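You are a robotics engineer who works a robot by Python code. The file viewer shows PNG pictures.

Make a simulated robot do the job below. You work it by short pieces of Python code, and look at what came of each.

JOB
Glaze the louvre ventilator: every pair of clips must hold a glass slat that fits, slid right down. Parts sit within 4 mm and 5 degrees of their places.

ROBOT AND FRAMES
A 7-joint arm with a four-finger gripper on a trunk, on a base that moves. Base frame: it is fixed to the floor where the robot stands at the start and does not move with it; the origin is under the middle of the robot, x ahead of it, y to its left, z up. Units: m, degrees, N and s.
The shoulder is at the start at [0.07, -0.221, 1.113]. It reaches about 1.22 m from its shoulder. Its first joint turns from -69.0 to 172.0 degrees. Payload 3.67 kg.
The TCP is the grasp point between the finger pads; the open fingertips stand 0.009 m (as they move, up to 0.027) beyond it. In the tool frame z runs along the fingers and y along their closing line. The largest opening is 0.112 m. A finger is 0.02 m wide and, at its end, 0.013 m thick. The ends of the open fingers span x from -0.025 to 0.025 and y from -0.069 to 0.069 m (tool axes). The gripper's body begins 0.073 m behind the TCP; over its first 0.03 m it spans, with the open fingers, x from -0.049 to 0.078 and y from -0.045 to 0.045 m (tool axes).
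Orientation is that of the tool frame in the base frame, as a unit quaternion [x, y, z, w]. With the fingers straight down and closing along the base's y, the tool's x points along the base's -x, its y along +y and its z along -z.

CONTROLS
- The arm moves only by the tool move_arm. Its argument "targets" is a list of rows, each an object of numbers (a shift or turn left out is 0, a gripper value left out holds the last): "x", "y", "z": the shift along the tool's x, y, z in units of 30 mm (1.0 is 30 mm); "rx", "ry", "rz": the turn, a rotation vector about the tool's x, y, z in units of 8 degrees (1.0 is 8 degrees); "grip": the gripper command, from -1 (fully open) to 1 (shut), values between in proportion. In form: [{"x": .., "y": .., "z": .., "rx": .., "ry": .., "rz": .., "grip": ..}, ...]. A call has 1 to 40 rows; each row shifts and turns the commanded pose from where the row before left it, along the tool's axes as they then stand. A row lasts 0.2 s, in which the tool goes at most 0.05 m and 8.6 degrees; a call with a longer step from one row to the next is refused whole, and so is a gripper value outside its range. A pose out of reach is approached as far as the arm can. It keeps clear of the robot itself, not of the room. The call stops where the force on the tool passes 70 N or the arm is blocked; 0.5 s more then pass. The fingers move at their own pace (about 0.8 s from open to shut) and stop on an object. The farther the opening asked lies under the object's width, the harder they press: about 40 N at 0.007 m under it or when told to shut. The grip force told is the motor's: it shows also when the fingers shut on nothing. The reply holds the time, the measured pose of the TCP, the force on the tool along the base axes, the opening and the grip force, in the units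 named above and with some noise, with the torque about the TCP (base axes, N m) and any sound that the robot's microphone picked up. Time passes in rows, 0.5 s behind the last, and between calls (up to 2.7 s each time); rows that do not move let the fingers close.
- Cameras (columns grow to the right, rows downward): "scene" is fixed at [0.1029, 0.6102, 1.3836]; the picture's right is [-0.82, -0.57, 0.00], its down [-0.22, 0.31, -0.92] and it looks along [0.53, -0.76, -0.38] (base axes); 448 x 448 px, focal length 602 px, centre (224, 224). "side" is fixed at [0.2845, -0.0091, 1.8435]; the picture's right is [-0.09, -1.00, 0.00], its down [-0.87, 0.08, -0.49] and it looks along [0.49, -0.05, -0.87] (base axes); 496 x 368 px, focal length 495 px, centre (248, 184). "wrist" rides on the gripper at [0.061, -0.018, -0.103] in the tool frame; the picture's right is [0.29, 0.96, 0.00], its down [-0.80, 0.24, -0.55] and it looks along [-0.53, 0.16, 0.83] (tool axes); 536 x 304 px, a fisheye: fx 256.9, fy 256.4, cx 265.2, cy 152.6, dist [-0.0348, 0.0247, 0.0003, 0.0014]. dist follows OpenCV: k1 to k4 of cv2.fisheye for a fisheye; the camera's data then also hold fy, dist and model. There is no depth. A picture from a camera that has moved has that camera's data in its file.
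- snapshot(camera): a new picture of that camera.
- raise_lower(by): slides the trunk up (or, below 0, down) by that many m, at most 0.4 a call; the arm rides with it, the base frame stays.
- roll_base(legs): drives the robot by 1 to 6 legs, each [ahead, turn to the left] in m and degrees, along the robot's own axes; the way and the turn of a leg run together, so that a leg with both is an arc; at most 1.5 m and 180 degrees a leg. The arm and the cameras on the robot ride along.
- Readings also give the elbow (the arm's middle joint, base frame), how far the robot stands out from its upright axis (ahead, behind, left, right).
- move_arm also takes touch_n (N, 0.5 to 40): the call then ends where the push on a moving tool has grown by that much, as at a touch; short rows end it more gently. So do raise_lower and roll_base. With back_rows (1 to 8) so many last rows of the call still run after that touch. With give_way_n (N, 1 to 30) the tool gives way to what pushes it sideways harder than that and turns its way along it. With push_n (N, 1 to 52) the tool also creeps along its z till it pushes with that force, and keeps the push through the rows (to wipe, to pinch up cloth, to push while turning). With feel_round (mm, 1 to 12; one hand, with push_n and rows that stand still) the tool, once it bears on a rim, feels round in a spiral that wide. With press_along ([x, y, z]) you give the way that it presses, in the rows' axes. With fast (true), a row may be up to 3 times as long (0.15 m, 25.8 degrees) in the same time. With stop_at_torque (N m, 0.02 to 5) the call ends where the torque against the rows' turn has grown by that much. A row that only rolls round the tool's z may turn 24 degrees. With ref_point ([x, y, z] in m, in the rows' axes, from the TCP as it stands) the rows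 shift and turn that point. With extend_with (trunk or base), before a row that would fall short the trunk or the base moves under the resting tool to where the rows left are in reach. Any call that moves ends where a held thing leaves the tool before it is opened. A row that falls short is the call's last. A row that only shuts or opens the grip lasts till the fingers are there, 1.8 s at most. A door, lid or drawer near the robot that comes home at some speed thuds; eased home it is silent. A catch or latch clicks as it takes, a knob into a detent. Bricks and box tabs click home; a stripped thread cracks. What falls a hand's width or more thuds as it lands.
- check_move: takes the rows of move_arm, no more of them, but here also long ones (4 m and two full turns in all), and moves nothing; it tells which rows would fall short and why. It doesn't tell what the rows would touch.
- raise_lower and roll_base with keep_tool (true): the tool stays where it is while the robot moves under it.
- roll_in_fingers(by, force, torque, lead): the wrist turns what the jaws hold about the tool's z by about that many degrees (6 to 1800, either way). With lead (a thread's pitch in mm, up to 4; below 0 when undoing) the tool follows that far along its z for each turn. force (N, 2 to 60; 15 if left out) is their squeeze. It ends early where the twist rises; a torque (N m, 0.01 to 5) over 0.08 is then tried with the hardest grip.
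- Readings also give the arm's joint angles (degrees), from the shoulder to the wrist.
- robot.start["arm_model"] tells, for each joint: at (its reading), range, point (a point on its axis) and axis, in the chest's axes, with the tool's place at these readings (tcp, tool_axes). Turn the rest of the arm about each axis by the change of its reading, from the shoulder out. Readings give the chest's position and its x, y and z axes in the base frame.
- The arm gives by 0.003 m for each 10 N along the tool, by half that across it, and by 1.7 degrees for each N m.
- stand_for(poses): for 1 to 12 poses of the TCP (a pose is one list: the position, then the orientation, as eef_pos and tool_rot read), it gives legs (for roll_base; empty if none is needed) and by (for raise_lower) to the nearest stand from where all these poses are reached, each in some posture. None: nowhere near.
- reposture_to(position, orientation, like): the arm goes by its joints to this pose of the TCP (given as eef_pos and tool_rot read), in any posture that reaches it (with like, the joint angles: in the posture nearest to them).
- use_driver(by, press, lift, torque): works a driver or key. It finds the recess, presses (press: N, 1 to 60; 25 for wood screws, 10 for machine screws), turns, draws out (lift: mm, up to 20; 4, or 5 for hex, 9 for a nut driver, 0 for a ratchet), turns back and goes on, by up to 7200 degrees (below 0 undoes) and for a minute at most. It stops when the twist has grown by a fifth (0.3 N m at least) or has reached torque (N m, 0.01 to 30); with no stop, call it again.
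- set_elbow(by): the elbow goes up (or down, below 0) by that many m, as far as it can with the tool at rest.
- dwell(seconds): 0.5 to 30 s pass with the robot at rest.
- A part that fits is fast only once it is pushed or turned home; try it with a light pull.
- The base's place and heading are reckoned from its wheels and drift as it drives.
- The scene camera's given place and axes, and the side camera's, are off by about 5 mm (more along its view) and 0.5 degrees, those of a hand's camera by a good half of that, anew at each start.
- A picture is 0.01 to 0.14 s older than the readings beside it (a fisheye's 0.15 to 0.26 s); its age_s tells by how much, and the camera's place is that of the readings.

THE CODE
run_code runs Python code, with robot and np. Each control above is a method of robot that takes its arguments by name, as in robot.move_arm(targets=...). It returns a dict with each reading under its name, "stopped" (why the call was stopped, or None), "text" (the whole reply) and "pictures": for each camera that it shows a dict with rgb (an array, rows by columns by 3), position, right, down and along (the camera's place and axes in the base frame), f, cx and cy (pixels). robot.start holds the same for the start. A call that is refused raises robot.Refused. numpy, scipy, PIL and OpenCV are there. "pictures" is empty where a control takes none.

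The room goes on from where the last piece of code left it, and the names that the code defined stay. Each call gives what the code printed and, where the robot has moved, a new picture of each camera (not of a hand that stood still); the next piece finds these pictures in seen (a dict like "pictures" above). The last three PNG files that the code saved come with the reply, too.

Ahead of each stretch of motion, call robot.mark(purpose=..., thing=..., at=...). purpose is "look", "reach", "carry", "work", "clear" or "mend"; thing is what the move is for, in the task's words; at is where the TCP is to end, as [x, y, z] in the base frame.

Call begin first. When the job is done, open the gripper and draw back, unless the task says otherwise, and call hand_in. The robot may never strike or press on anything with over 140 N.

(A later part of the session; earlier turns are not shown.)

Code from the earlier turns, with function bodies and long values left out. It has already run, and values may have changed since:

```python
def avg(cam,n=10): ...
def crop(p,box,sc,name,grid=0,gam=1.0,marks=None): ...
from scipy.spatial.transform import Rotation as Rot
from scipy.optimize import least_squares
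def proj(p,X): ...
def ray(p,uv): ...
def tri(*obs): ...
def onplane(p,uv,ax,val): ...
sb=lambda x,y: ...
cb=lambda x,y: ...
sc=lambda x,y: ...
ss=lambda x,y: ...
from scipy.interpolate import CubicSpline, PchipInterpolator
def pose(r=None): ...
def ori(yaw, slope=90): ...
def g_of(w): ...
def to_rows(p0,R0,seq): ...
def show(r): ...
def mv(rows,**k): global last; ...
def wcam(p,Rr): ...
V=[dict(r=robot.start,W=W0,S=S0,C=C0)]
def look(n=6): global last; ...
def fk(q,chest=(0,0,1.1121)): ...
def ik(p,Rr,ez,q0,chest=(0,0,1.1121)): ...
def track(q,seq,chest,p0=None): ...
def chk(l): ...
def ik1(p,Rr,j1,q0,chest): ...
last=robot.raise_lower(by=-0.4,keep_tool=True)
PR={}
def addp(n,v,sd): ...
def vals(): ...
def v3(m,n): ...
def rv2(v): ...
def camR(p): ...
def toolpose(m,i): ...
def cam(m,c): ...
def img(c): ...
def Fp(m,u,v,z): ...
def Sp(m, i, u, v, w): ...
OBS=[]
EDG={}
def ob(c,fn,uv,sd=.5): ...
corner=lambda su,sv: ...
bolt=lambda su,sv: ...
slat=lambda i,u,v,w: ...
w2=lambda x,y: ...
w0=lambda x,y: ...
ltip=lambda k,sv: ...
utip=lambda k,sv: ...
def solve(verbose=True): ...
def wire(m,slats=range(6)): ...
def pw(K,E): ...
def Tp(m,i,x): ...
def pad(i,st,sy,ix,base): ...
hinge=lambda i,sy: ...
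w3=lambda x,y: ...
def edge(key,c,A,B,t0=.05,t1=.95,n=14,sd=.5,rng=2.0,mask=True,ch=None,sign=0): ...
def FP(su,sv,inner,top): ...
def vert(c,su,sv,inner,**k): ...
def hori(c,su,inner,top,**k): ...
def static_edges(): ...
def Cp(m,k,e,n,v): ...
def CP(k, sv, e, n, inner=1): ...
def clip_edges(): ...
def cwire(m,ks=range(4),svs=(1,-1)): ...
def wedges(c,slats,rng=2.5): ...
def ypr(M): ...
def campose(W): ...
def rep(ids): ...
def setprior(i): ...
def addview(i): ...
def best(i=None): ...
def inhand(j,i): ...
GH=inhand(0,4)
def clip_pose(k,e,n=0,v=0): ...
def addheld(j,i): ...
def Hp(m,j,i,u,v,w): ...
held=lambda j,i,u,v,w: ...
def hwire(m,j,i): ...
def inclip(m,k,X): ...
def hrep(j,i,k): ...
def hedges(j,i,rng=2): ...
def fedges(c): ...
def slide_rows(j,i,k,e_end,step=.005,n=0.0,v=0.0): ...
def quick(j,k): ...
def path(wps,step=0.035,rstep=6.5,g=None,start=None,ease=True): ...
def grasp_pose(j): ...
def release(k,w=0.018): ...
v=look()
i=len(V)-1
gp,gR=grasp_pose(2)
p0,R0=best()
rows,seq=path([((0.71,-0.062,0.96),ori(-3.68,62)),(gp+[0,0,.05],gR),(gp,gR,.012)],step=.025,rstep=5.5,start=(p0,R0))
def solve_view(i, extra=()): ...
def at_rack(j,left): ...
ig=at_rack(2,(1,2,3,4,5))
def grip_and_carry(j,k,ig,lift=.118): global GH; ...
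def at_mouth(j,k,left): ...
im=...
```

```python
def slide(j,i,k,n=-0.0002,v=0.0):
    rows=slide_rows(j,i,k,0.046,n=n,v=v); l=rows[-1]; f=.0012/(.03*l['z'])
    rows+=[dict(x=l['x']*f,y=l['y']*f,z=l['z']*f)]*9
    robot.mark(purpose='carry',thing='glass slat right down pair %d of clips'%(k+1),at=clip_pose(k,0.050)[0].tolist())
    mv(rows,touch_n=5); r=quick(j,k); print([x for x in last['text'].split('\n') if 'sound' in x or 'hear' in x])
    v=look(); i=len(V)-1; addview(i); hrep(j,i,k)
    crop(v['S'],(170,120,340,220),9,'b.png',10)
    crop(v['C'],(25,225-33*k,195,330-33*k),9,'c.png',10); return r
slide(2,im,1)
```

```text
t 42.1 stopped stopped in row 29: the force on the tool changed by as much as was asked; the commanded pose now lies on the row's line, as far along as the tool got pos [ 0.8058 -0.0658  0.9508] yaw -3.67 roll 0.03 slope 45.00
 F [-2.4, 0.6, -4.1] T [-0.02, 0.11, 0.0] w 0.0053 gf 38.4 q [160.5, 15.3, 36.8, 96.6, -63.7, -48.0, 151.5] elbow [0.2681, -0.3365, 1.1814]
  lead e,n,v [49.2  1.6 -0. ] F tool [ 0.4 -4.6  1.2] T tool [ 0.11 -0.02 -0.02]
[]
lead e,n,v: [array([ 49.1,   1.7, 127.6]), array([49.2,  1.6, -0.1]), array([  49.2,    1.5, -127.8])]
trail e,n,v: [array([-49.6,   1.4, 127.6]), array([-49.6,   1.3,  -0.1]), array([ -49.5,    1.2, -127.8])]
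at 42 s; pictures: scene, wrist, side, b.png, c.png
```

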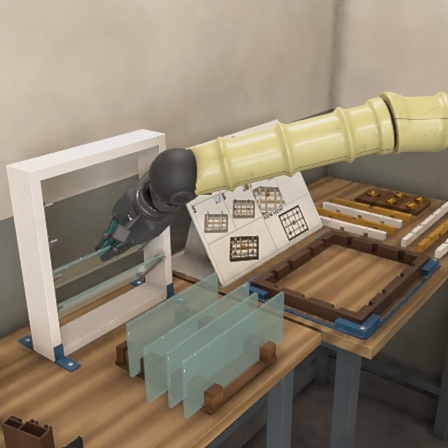

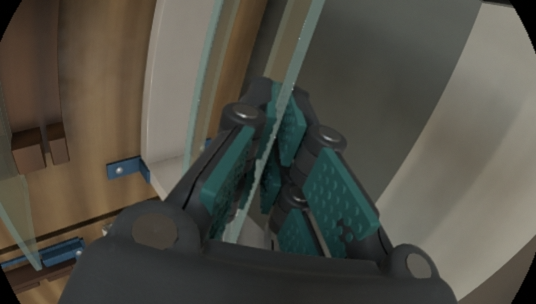

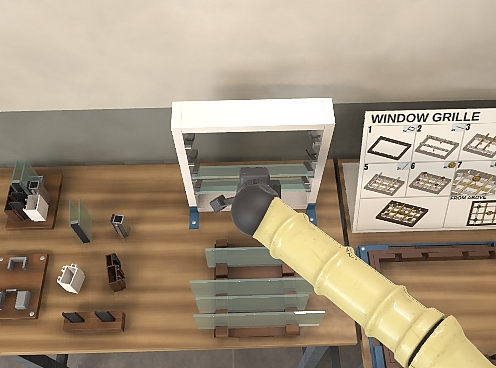

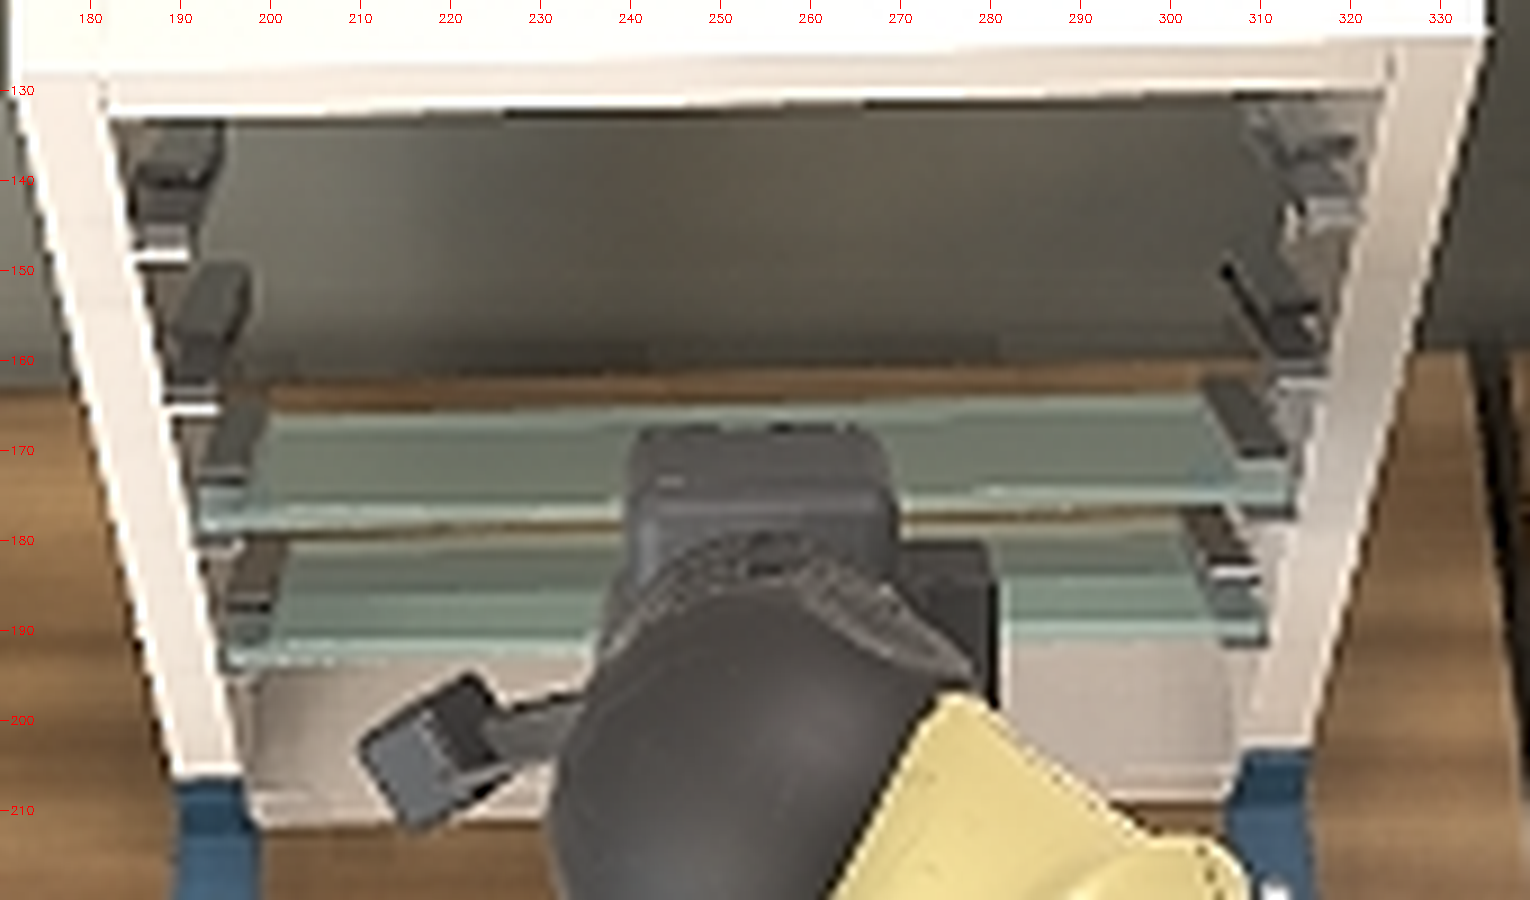

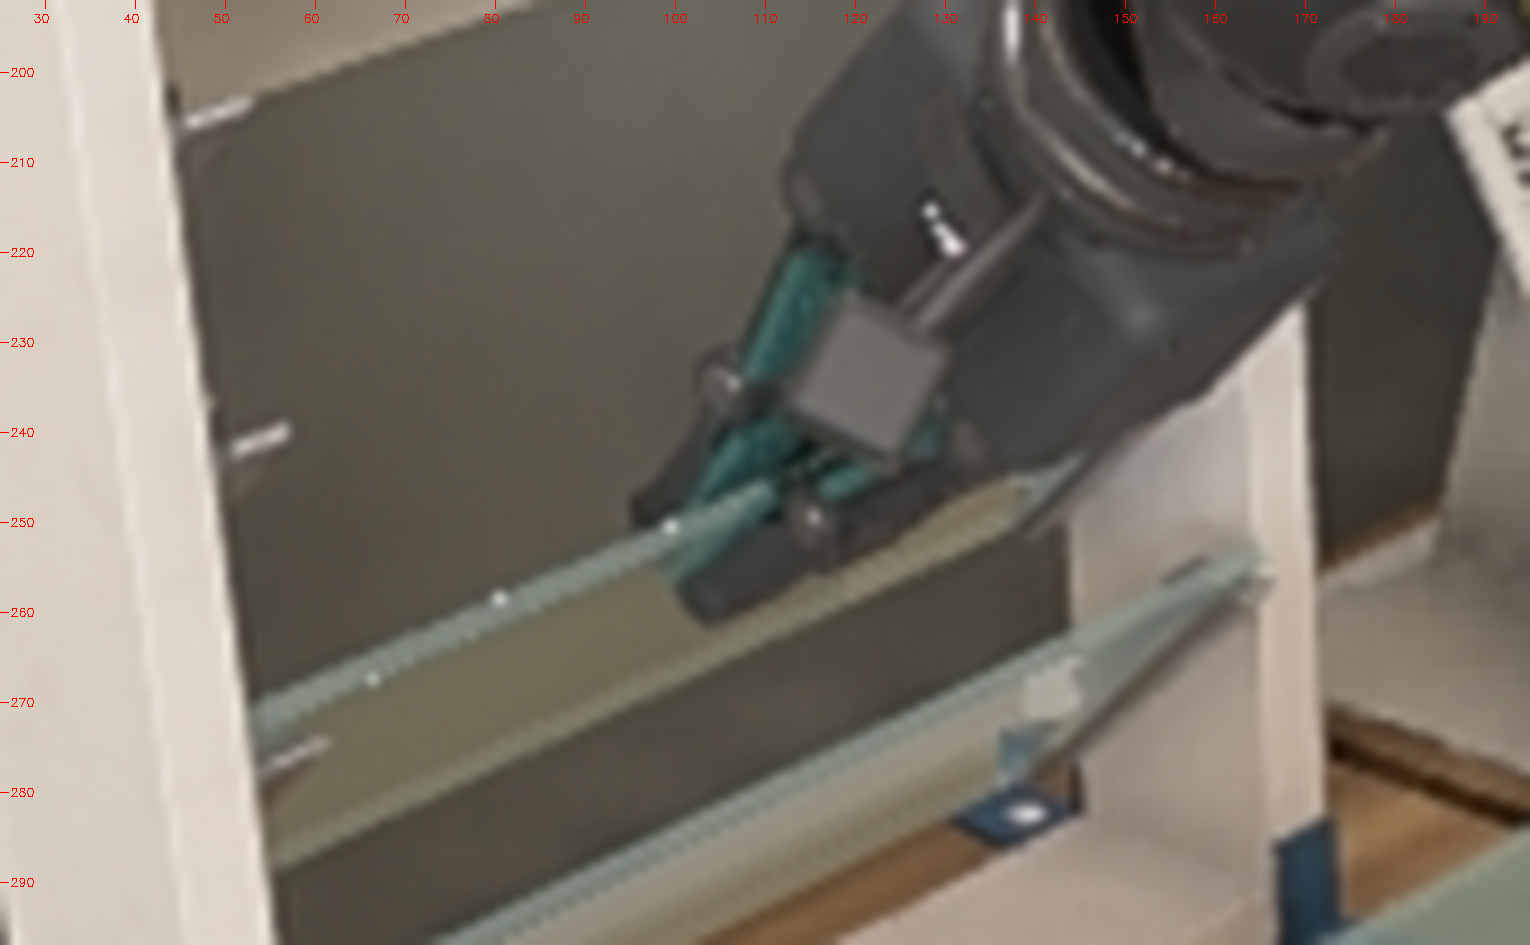

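```python
def est():
    pr,_=pose(); pf,Rf,_=fk(last['joint angles'],np.array(last['chest position'])); pc,Mc=campose(last['pictures']['wrist'])
    return .5*pr+.15*pc+.35*(pf-np.array([0,.0007,0])),Rot.from_matrix(Mc)
def to_rack(j,name):
    gp,gR=grasp_pose(j); p0,R0=est()
    mid=np.array([p0[0]-.065,.6*p0[1]+.4*gp[1],p0[2]+.02])
    rows,seq=path([(mid,ori(-3.68,58)),(gp+[0,0,.05],gR),(gp,gR,.012)],step=.025,rstep=5.5,start=(p0,R0))
    ck=robot.check_move(targets=rows)['text']; print(ck,[(p+Rr.apply([0,0,.027]))[[0,2]].round(3).tolist() for p,Rr,_ in seq])
    if 'every row' not in ck: return False
    robot.mark(purpose='reach',thing=name,at=gp.tolist()); mv(rows); return True
release(1)
if last['stopped'] is None and to_rack(3,'third long glass slat in the rack'): ig=at_rack(3,(1,3,4,5))
```

```text
t 43.9 stopped None pos [ 0.774  -0.0631  0.9821] yaw -3.67 roll 0.03 slope 45.00
 F [-1.4, 0.2, 0.1] T [-0.02, -0.02, 0.0] w 0.0181 gf 0.0 q [163.7, 16.2, 38.2, 97.5, -61.6, -50.8, 150.3] elbow [0.2394, -0.3454, 1.1893]
Traceback (most recent call last):
  File "code29", line 13, in <module>
    if last['stopped'] is None and to_rack(3,'third long glass slat in the rack'): ig=at_rack(3,(1,3,4,5))
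                                   ~~~~~~~^^^^^^^^^^^^^^^^^^^^^^^^^^^^^^^^^^^^^^^
  File "code29", line 6, in to_rack
    gp,gR=grasp_pose(j); p0,R0=est()
                               ~~~^^
  File "code29", line 3, in est
    pr,_=pose(); pf,Rf,_=fk(last['joint angles'],np.array(last['chest position'])); pc,Mc=campose(last['pictures']['wrist'])
                                                                                                  ~~~~~~~~~~~~~~~~^^^^^^^^^
KeyError: 'wrist'
at 44 s; pictures: scene, wrist, side
```

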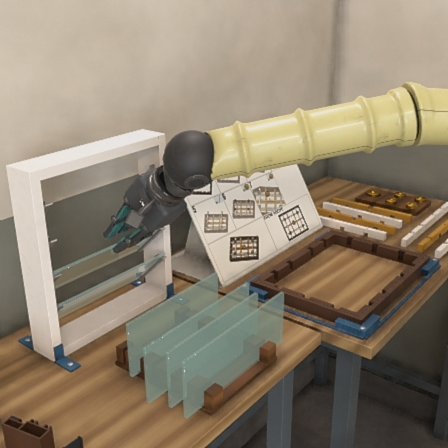

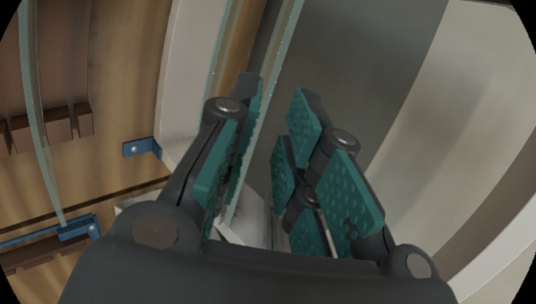

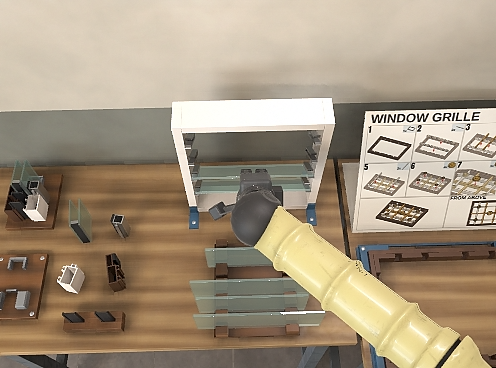

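```python
def est():
    pr,_=pose(); pf,Rf,_=fk(last['joint angles'],np.array(last['chest position'])); pc,Mc=campose(robot.snapshot(camera='wrist')['pictures']['wrist'])
    return .5*pr+.15*pc+.35*(pf-np.array([0,.0007,0])),Rot.from_matrix(Mc)
if to_rack(3,'third long glass slat in the rack'): ig=at_rack(3,(1,3,4,5))
```

```text
every row is in reach [[0.784, 0.967], [0.765, 0.974], [0.74, 0.979], [0.717, 0.979], [0.692, 0.973], [0.666, 0.963], [0.642, 0.95], [0.621, 0.936], [0.608, 0.922], [0.604, 0.911], [0.604, 0.899], [0.604, 0.888], [0.604, 0.876], [0.604, 0.867], [0.604, 0.863]]
t 47.3 stopped None pos [ 0.6054 -0.0475  0.8912] yaw -3.40 roll 0.16 slope 90.00
 F [0.0, 0.2, 0.1] T [-0.04, -0.04, 0.04] w 0.0181 gf 0.0 q [158.7, 22.0, 46.5, 101.5, -30.7, -80.1, 141.6] elbow [0.2724, -0.3908, 1.1611]
["W13 ('h', 1, 1, 0) n24 -0.10/0.05", "W13 ('h', -1, 1, 0) n23 -0.30/0.88", "W13 ('h', -1, 0, 0) n22 0.08/0.04", "W13 ('st', 1, -1) n9 0.12/0.11", "W13 ('st', 1, 1) n10 0.10/0.06", "W13 ('st', 3, -1) n13 -0.03/0.11", "W13 ('st', 3, 1) n13 0.07/0.21", "W13 ('st', 4, -1) n4 -0.06/0.05", "W13 ('st', 4, 1) n4 -0.13/0.15", "W13 ('st', 5, -1) n10 -0.06/0.24", "W13 ('st', 5, 1) n10 -0.00/0.17"]
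13 fit [605.4781 -47.7274 891.7736] [-3.48  0.01 89.94] 
   read [ 0.  -0.  -0.7] [-0.05  0.03 -0.05] cam [ 1.   0.1 -0.7] [-0.05  0.03 -0.05] fk [-0.3  0.3 -0.9] [-0.02  0.14 -0.02]
[array([128.4,  -0.6,   4.8]), array([128.4,  -0.7, 103.5])]
[array([ 0.7, -1.1,  4.8]), array([  0.7,  -1.2, 103.5])]
[array([-127. ,   -1.5,    4.8]), array([-127. ,   -1.6,  103.5])]
at 47 s; pictures: scene, wrist, side, a.png
```

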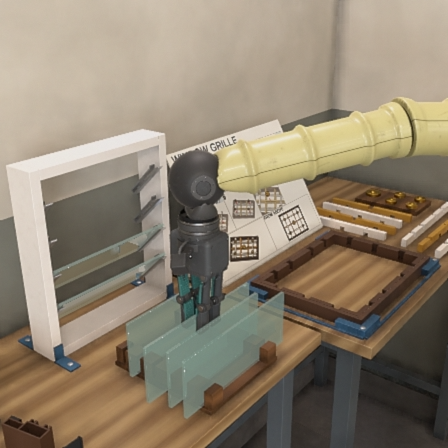

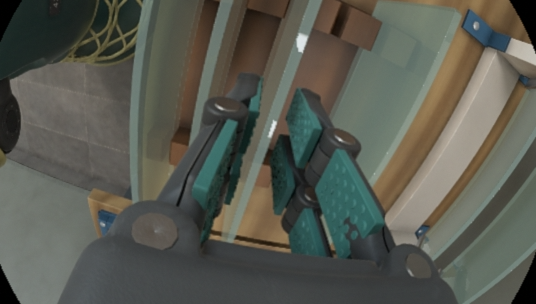

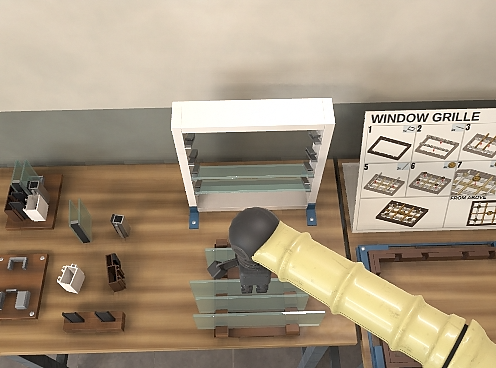

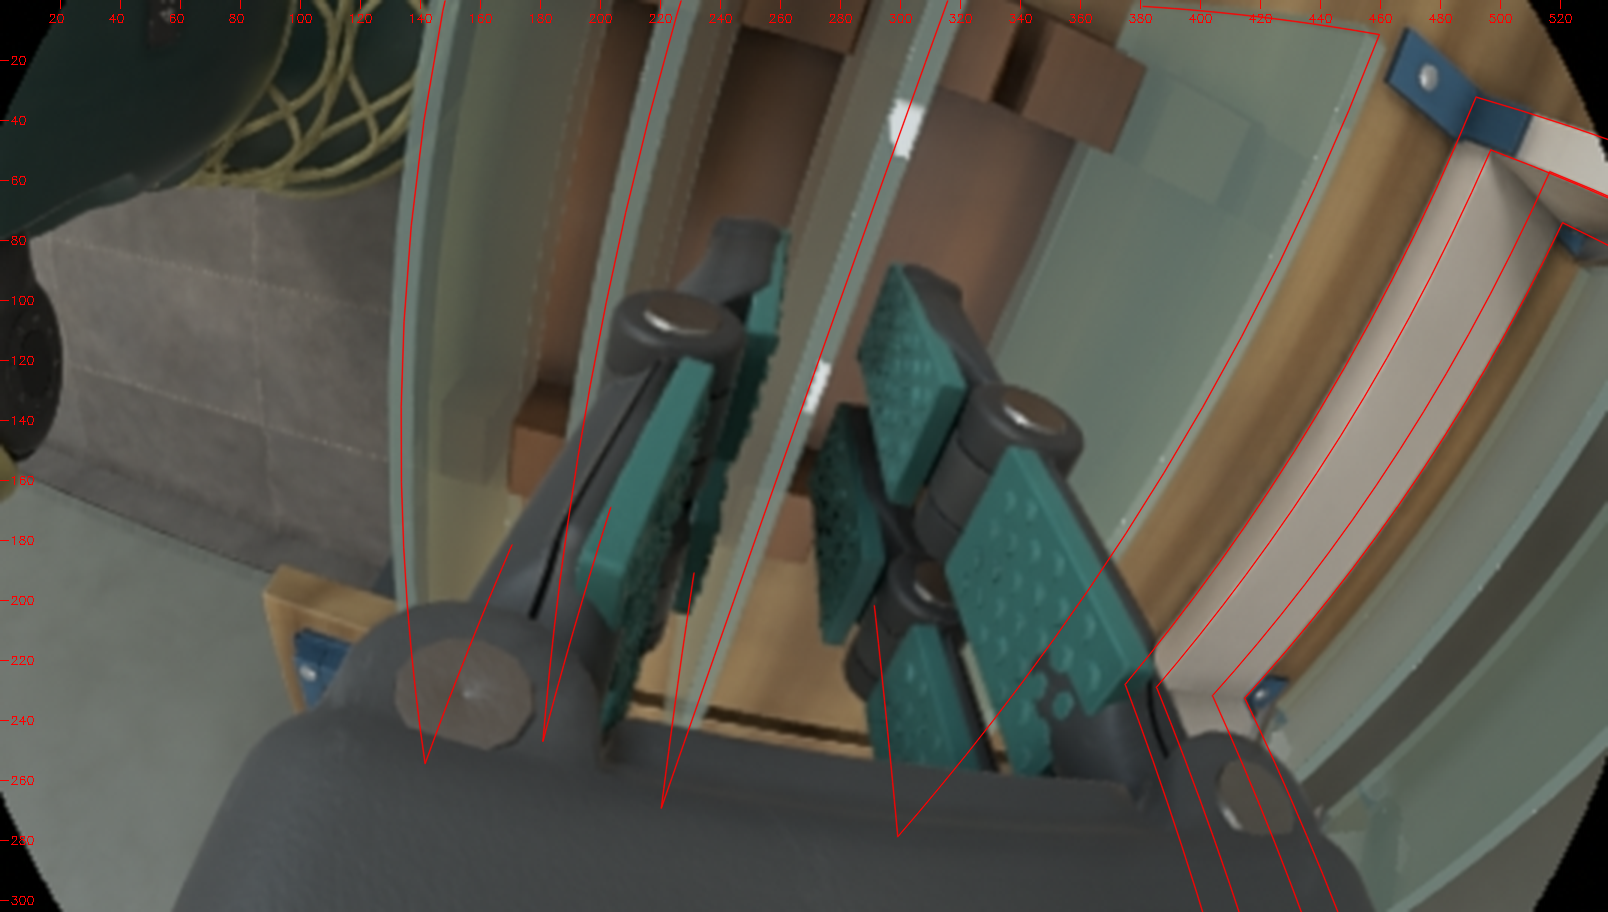

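```python
if grip_and_carry(3,2,ig): im=at_mouth(3,2,(1,4))
```

```text
every row is in reach [[0.606, 0.792], [0.605, 0.801], [0.605, 0.817], [0.605, 0.841], [0.605, 0.872], [0.605, 0.898], [0.606, 0.914], [0.611, 0.927], [0.622, 0.939], [0.637, 0.951], [0.656, 0.962], [0.679, 0.973], [0.706, 0.984], [0.735, 0.995], [0.765, 1.005], [0.789, 1.013], [0.801, 1.017]]
t 47.8 stopped None pos [ 0.6049 -0.047   0.891 ] yaw -3.49 roll 0.16 slope 90.00
 F [-0.2, 0.0, -0.6] T [-0.15, 0.05, -0.02] w 0.0052 gf 38.9 q [158.7, 22.0, 46.6, 101.5, -30.6, -80.1, 141.7] elbow [0.2736, -0.3899, 1.162]
t 51.9 stopped None pos [ 0.7276 -0.0604  1.088 ] yaw -3.79 roll 0.15 slope 45.44
 F [-0.2, 0.6, -2.5] T [0.01, 0.12, 0.01] w 0.0052 gf 39.0 q [165.7, 19.6, 46.7, 91.3, -58.9, -63.9, 145.2] elbow [0.2187, -0.3704, 1.1902]
lead e,n,v: [array([-59.1,  -1.2, 127.6]), array([-59.3,  -1.4,  -0.1]), array([ -59.4,   -1.6, -127.8])]
trail e,n,v: [array([-157.8,   -1. ,  127.7]), array([-158. ,   -1.2,    0. ]), array([-158.1,   -1.4, -127.7])]
["W14 ('h', 1, 1, 0) n9 0.07/0.11", "W14 ('h', -1, 1, 0) n15 0.19/0.21", "W14 ('h', -1, 0, 0) n15 -0.18/0.30", "W14 ('st', 1, -1) n14 -0.16/0.25", "W14 ('st', 1, 1) n14 0.11/0.24", "W14 ('st', 4, -1) none", "W14 ('st', 4, 1) none", "W14 ('h', 1, 1, 1) none", "W14 ('h', -1, 1, 1) n10 -0.50/0.37", "W14 ('h', -1, 0, 1) n11 0.17/0.19", 'S14 hl n5 -0.40/0.64', 'S14 hr n5 0.21/0.07', 'S14 hb n12 0.07/0.10', 'C14 hl n6 0.05/0.03', 'C14 ht n6 -0.21/0.08', 'C14 hb n10 0.03/0.05', 'W14 ht n6 -0.05/0.07', 'W14 hb n6 0.32/0.09']
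14 fit [ 727.2283  -60.4668 1087.6063] [-3.8  -0.04 45.43] 
   read [-0.1  0.1  0.7] [-0.04  0.05  0.  ] cam [ 0.2 -0.1  1.2] [-0.04  0.05  0.  ] fk [-1.   1.   0.8] [0.15 0.12 0.06]
lead e,n,v: [array([-59. ,  -2.4, 127.4]), array([-58.9,  -2.4,  -0.3]), array([ -58.9,   -2.5, -128. ])]
trail e,n,v: [array([-157.7,   -1.2,  127.3]), array([-157.7,   -1.2,   -0.4]), array([-157.6,   -1.3, -128.1])]
at 52 s; pictures: scene, wrist, side, a.png, b.png, c.png
```

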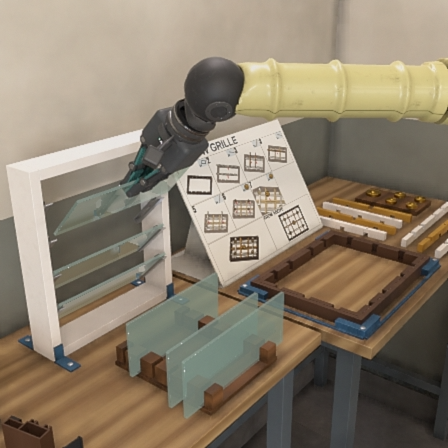

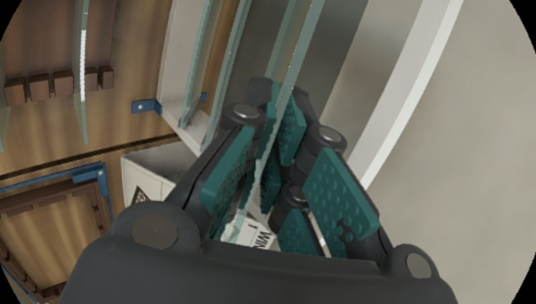

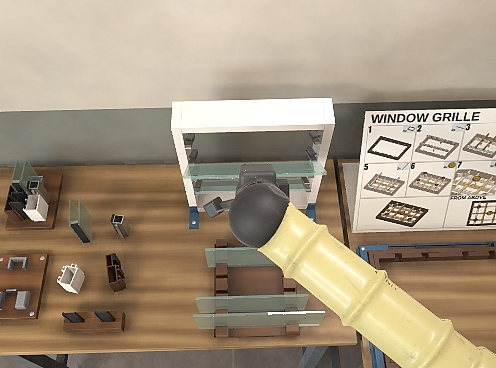

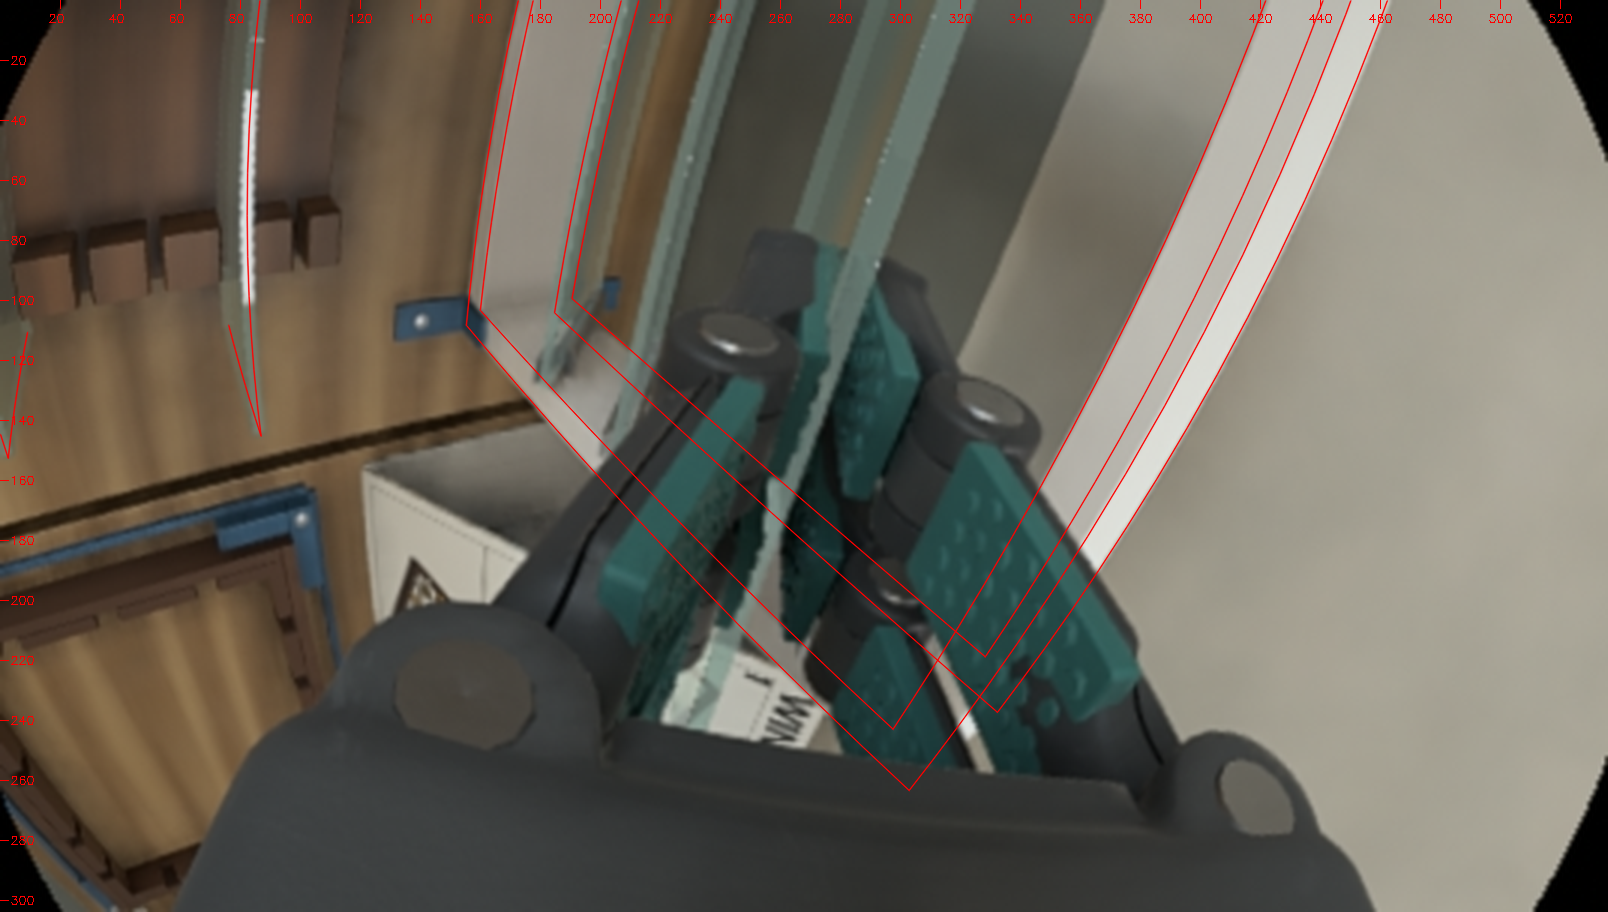

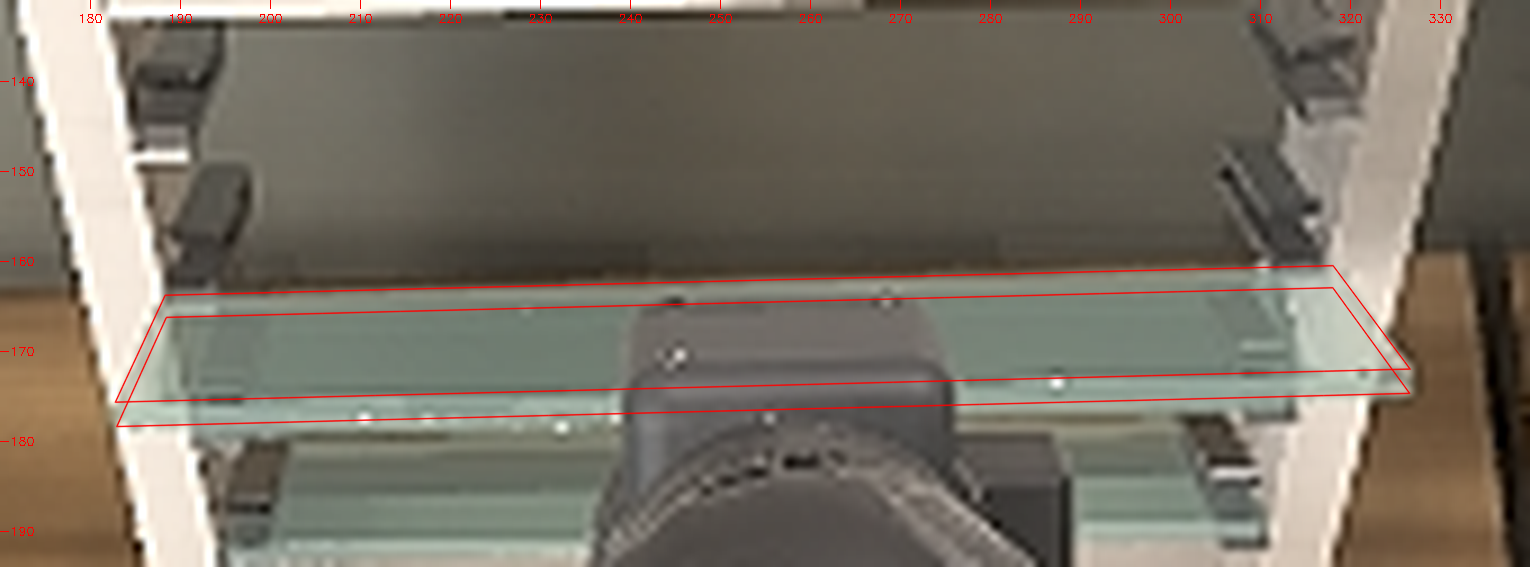

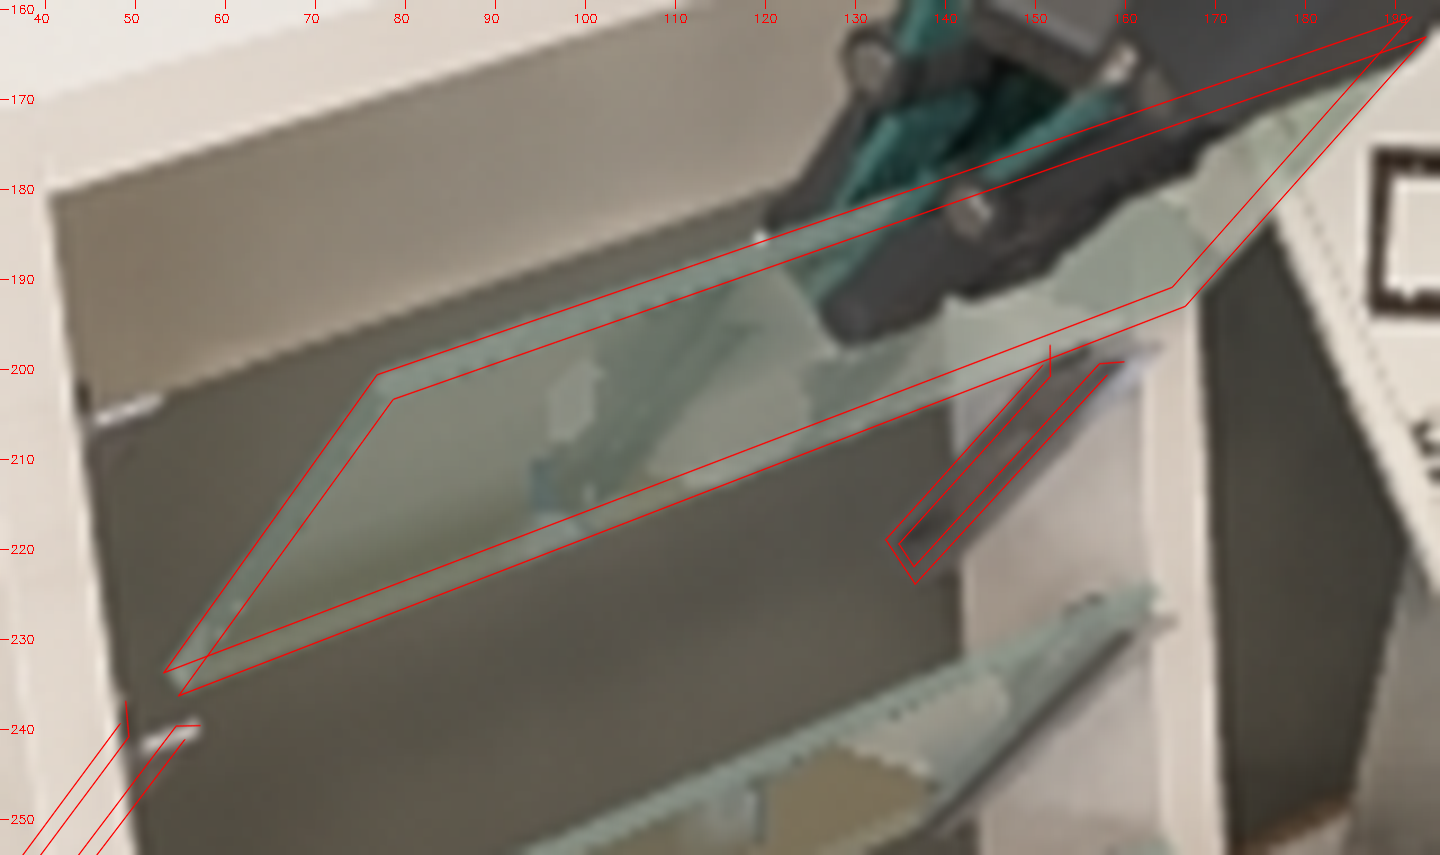

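```python
r=slide(3,im,2,n=-0.0009)
```

```text
t 57.9 stopped stopped in row 28: the force on the tool changed by as much as was asked; the commanded pose now lies on the row's line, as far along as the tool got pos [ 0.8063 -0.0655  1.0115] yaw -3.61 roll 0.16 slope 45.51
 F [-1.5, 0.1, -2.3] T [0.14, 0.1, 0.06] w 0.0052 gf 38.8 q [158.7, 18.1, 43.3, 90.4, -63.5, -56.6, 147.0] elbow [0.2757, -0.3594, 1.1722]
  lead e,n,v [50.7 -0.1 -0.2] F tool [-0.  -2.7  0.6] T tool [0.11 0.14 0.05]
[]
lead e,n,v: [array([ 50.4,  -0.4, 127.6]), array([50.8, -0.1, -0.1]), array([  51.3,    0.2, -127.8])]
trail e,n,v: [array([-48.3,   0.9, 127.2]), array([-47.9,   1.2,  -0.5]), array([ -47.4,    1.5, -128.2])]
at 58 s; pictures: scene, wrist, side, b.png, c.png
```

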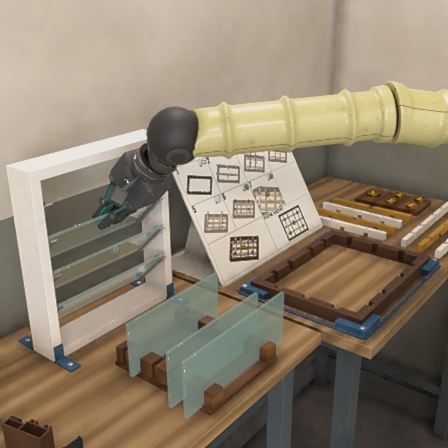

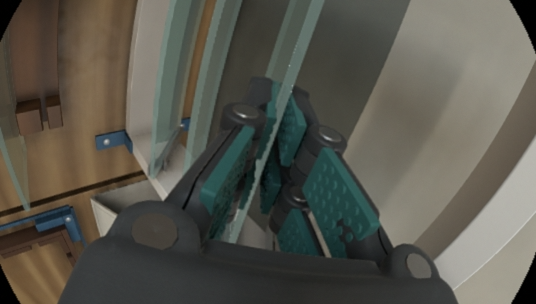

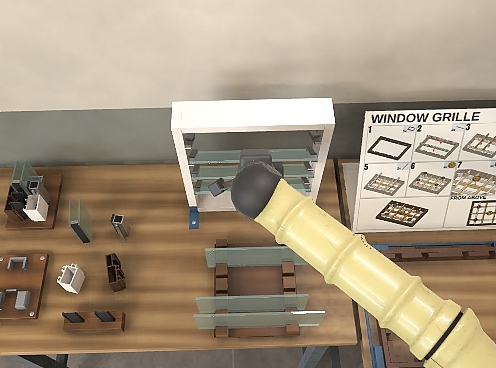

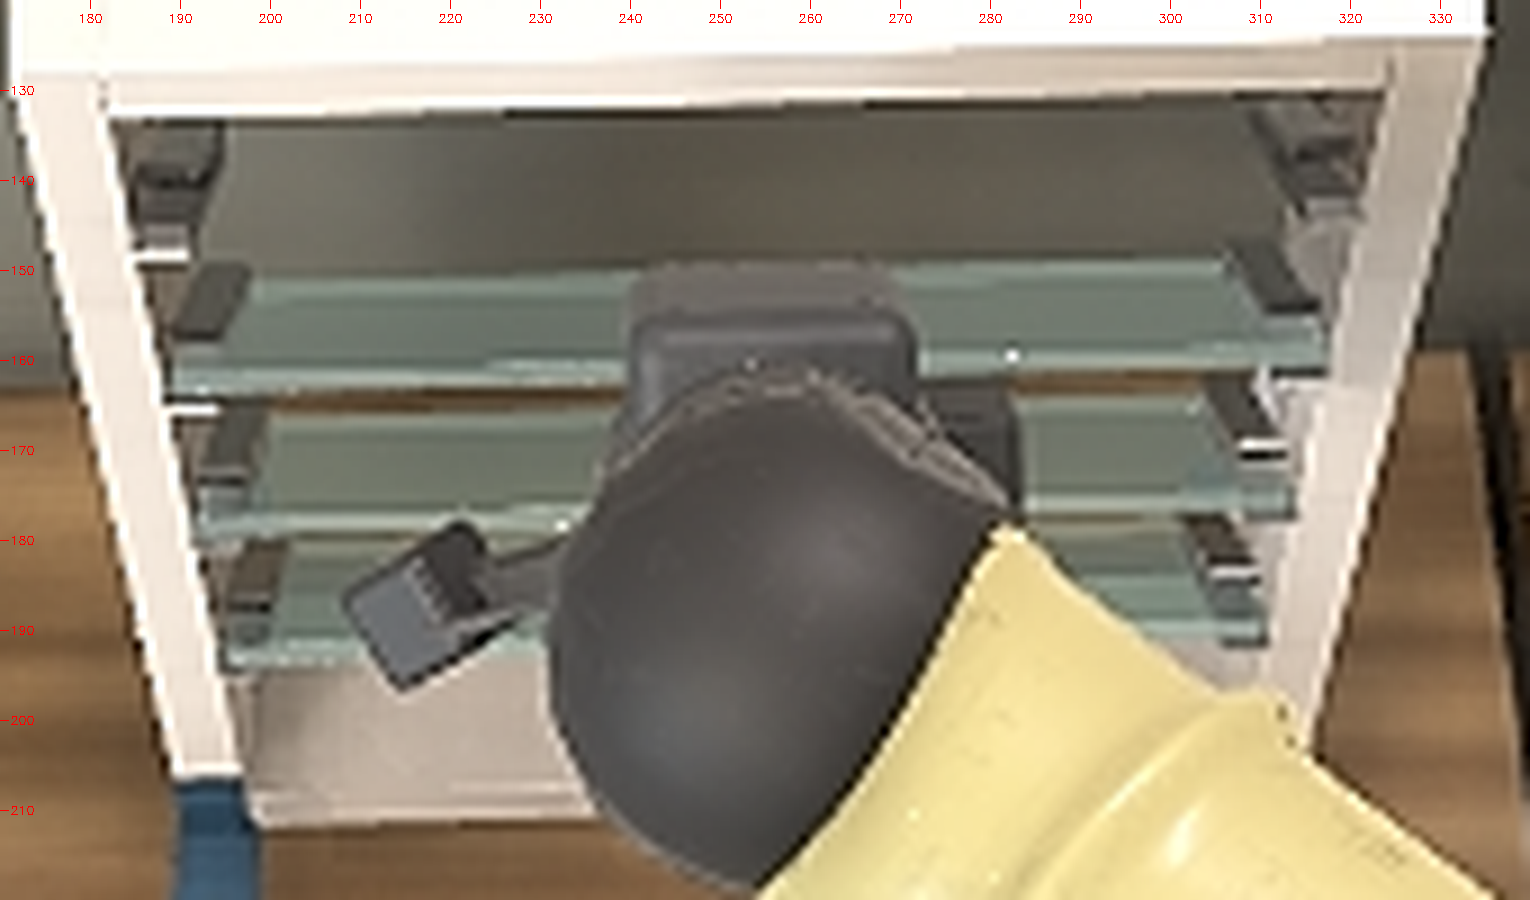

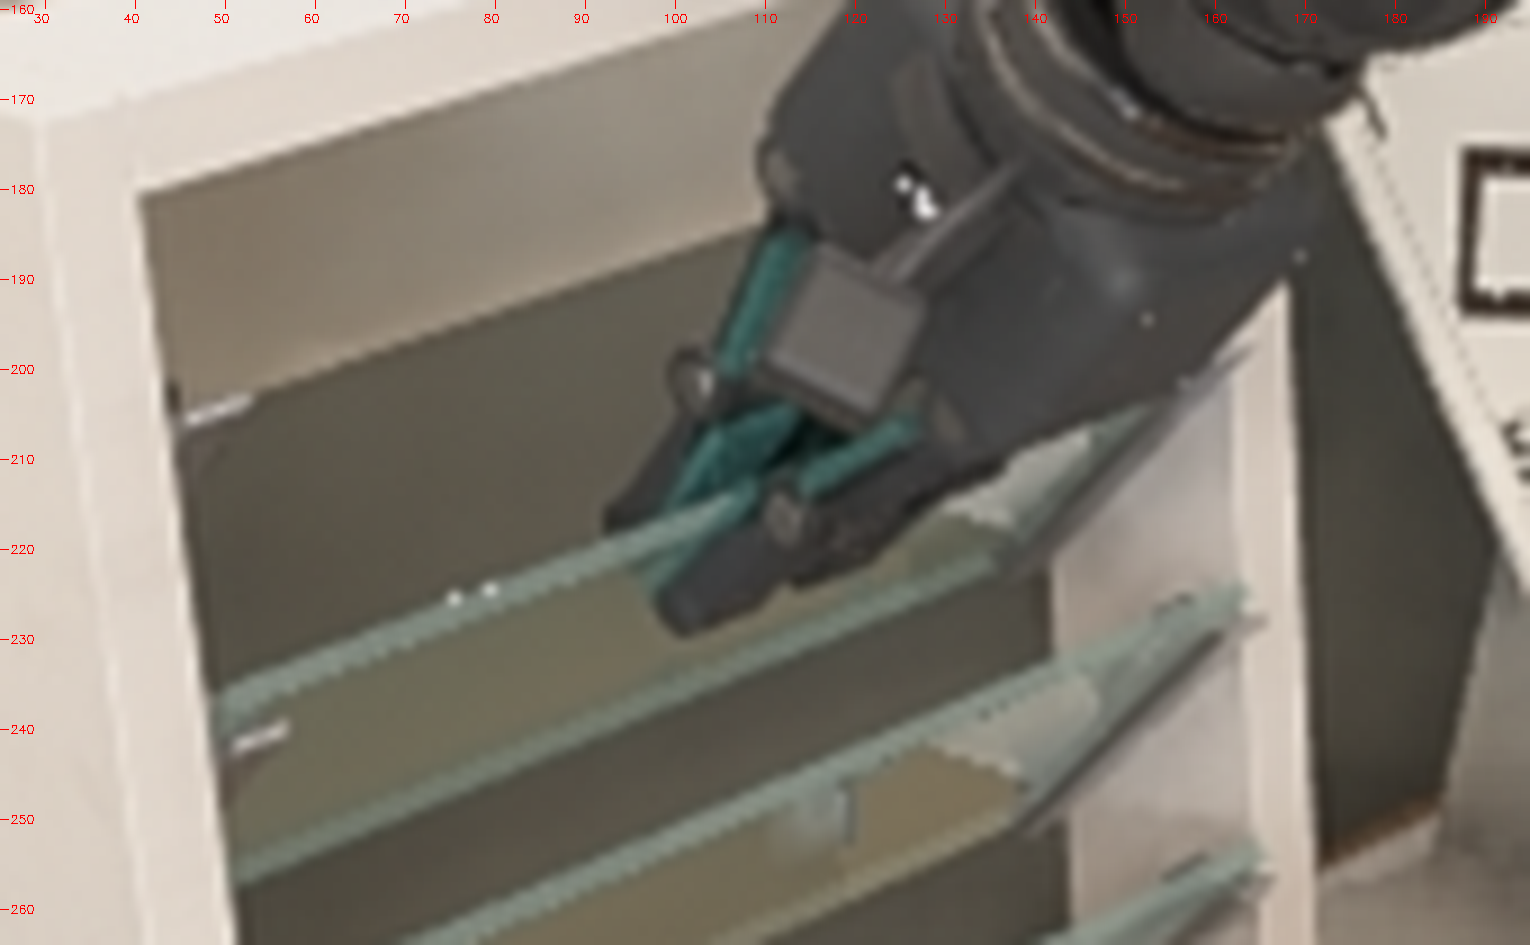

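```python
m=vals(); i=im; K=cam(m,'W%d'%i); p,M=toolpose(m,i)
def intool(K,p,M,uv,x):
    o=M.T@(K['position']-p); d=M.T@ray(K,uv); return ((o+d*(x-o[0])/d[0])*1e3).round(1)
for x in(.025,.028):
    print([intool(K,p,M,np.array(uv)/3,x) for uv in((735,335),(990,405),(1040,430),(800,350),(668,335))])
i=len(V)-1; K=cam(m,'C0'); p,M=toolpose(m,i)
print([intool(K,p,M,(25+u/9,159+v_/9),.027) for u,v_ in((692,380),(785,520),(668,362),(604,520),(660,435),(735,310))])
X=Fp(m,-m['d'],0,m['zt']-m['s2']); print('rail corner',inclip(m,3,X)*1e3, inclip(m,3,Fp(m,-m['d'],0,m['zt']))*1e3)
i=13; K=cam(m,'W13'); p,M=toolpose(m,i); print('open18',[intool(K,p,M,np.array(uv)/3,.028) for uv in((682,318),(1033,412))])
```

```text
[array([ 25. , -15.8, -23. ]), array([ 25. ,  16.1, -22.7]), array([ 25. ,  22.4, -25.6]), array([ 25. ,  -8.1, -22.4]), array([ 25. , -23. , -27.4])]
[array([ 28. , -16.1, -29.6]), array([ 28. ,  13.2, -29.4]), array([ 28. ,  19. , -31.9]), array([ 28. ,  -9. , -29.1]), array([ 28. , -22.7, -33.6])]
[array([ 27. ,  15.4, -25.5]), array([ 27. , -16.7, -25.4]), array([ 27. ,  21.5, -22.5]), array([27. , 11.9, 20.4]), array([27. , 13.6, -8.4]), array([ 27. ,  17.3, -47.2])]
rail corner [-68.3784  25.6227  -0.    ] [-80.6355  37.824   -0.    ]
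open18 [array([ 28. , -21.9, -28.8]), array([ 28. ,  19.3, -27.8])]
at 58 s; pictures: none, as the robot has not moved
```

```python
def grasp_pose(j):
    m=vals(); return Sp(m,j,0,0,0)+[0,0,.007],ori(np.degrees(m['ryaw']))
release(2)
if last['stopped'] is None and to_rack(5,'fourth long glass slat in the rack'): ig=at_rack(5,(1,4,5))
```

```text
t 59.6 stopped None pos [ 0.7745 -0.0635  1.0428] yaw -4.09 roll 0.27 slope 45.44
 F [0.7, 0.0, -0.2] T [0.01, 0.01, 0.0] w 0.0181 gf 0.0 q [162.1, 18.2, 43.8, 90.8, -60.9, -59.1, 146.3] elbow [0.2506, -0.3629, 1.1806]
every row is in reach [[0.785, 1.028], [0.766, 1.034], [0.742, 1.04], [0.719, 1.04], [0.694, 1.035], [0.666, 1.025], [0.638, 1.011], [0.611, 0.995], [0.586, 0.977], [0.564, 0.959], [0.548, 0.942], [0.538, 0.926], [0.536, 0.913], [0.536, 0.901], [0.536, 0.89], [0.536, 0.879], [0.536, 0.871], [0.536, 0.867]]
t 63.4 stopped None pos [ 0.5357 -0.0533  0.8922] yaw -3.32 roll 0.00 slope 89.84
 F [0.4, 0.1, 0.5] T [0.01, 0.01, -0.01] w 0.0181 gf 0.0 q [162.5, 26.3, 49.9, 109.6, -30.9, -80.4, 147.1] elbow [0.236, -0.4247, 1.1639]
["W16 ('h', 1, 1, 0) n22 -0.03/0.04", "W16 ('h', -1, 1, 0) n11 1.08/1.24", "W16 ('h', -1, 0, 0) n18 -0.06/0.55", "W16 ('st', 1, -1) n6 0.85/0.05", "W16 ('st', 1, 1) n15 -0.14/0.53", "W16 ('st', 4, -1) n7 0.05/0.18", "W16 ('st', 4, 1) n8 0.12/0.12", "W16 ('st', 5, -1) n11 -0.20/0.12", "W16 ('st', 5, 1) n13 -0.04/0.19"]
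16 fit [535.167  -53.2119 893.8669] [-3.37 -0.18 89.71] 
   read [ 0.8 -0.1 -1.2] [-0.01  0.02  0.01] cam [ 2.5  1.2 -1.5] [-0.01  0.02  0.01] fk [ 0.6  0.1 -0.3] [-0.02  0.12 -0.02]
[array([129.8,   1.3,   6.5]), array([130.1,   0.8, 105.2])]
[array([2.1, 0.6, 6.9]), array([  2.4,   0.1, 105.6])]
[array([-125.6,   -0.1,    7.3]), array([-125.3,   -0.6,  106. ])]
at 63 s; pictures: scene, wrist, side, a.png
```

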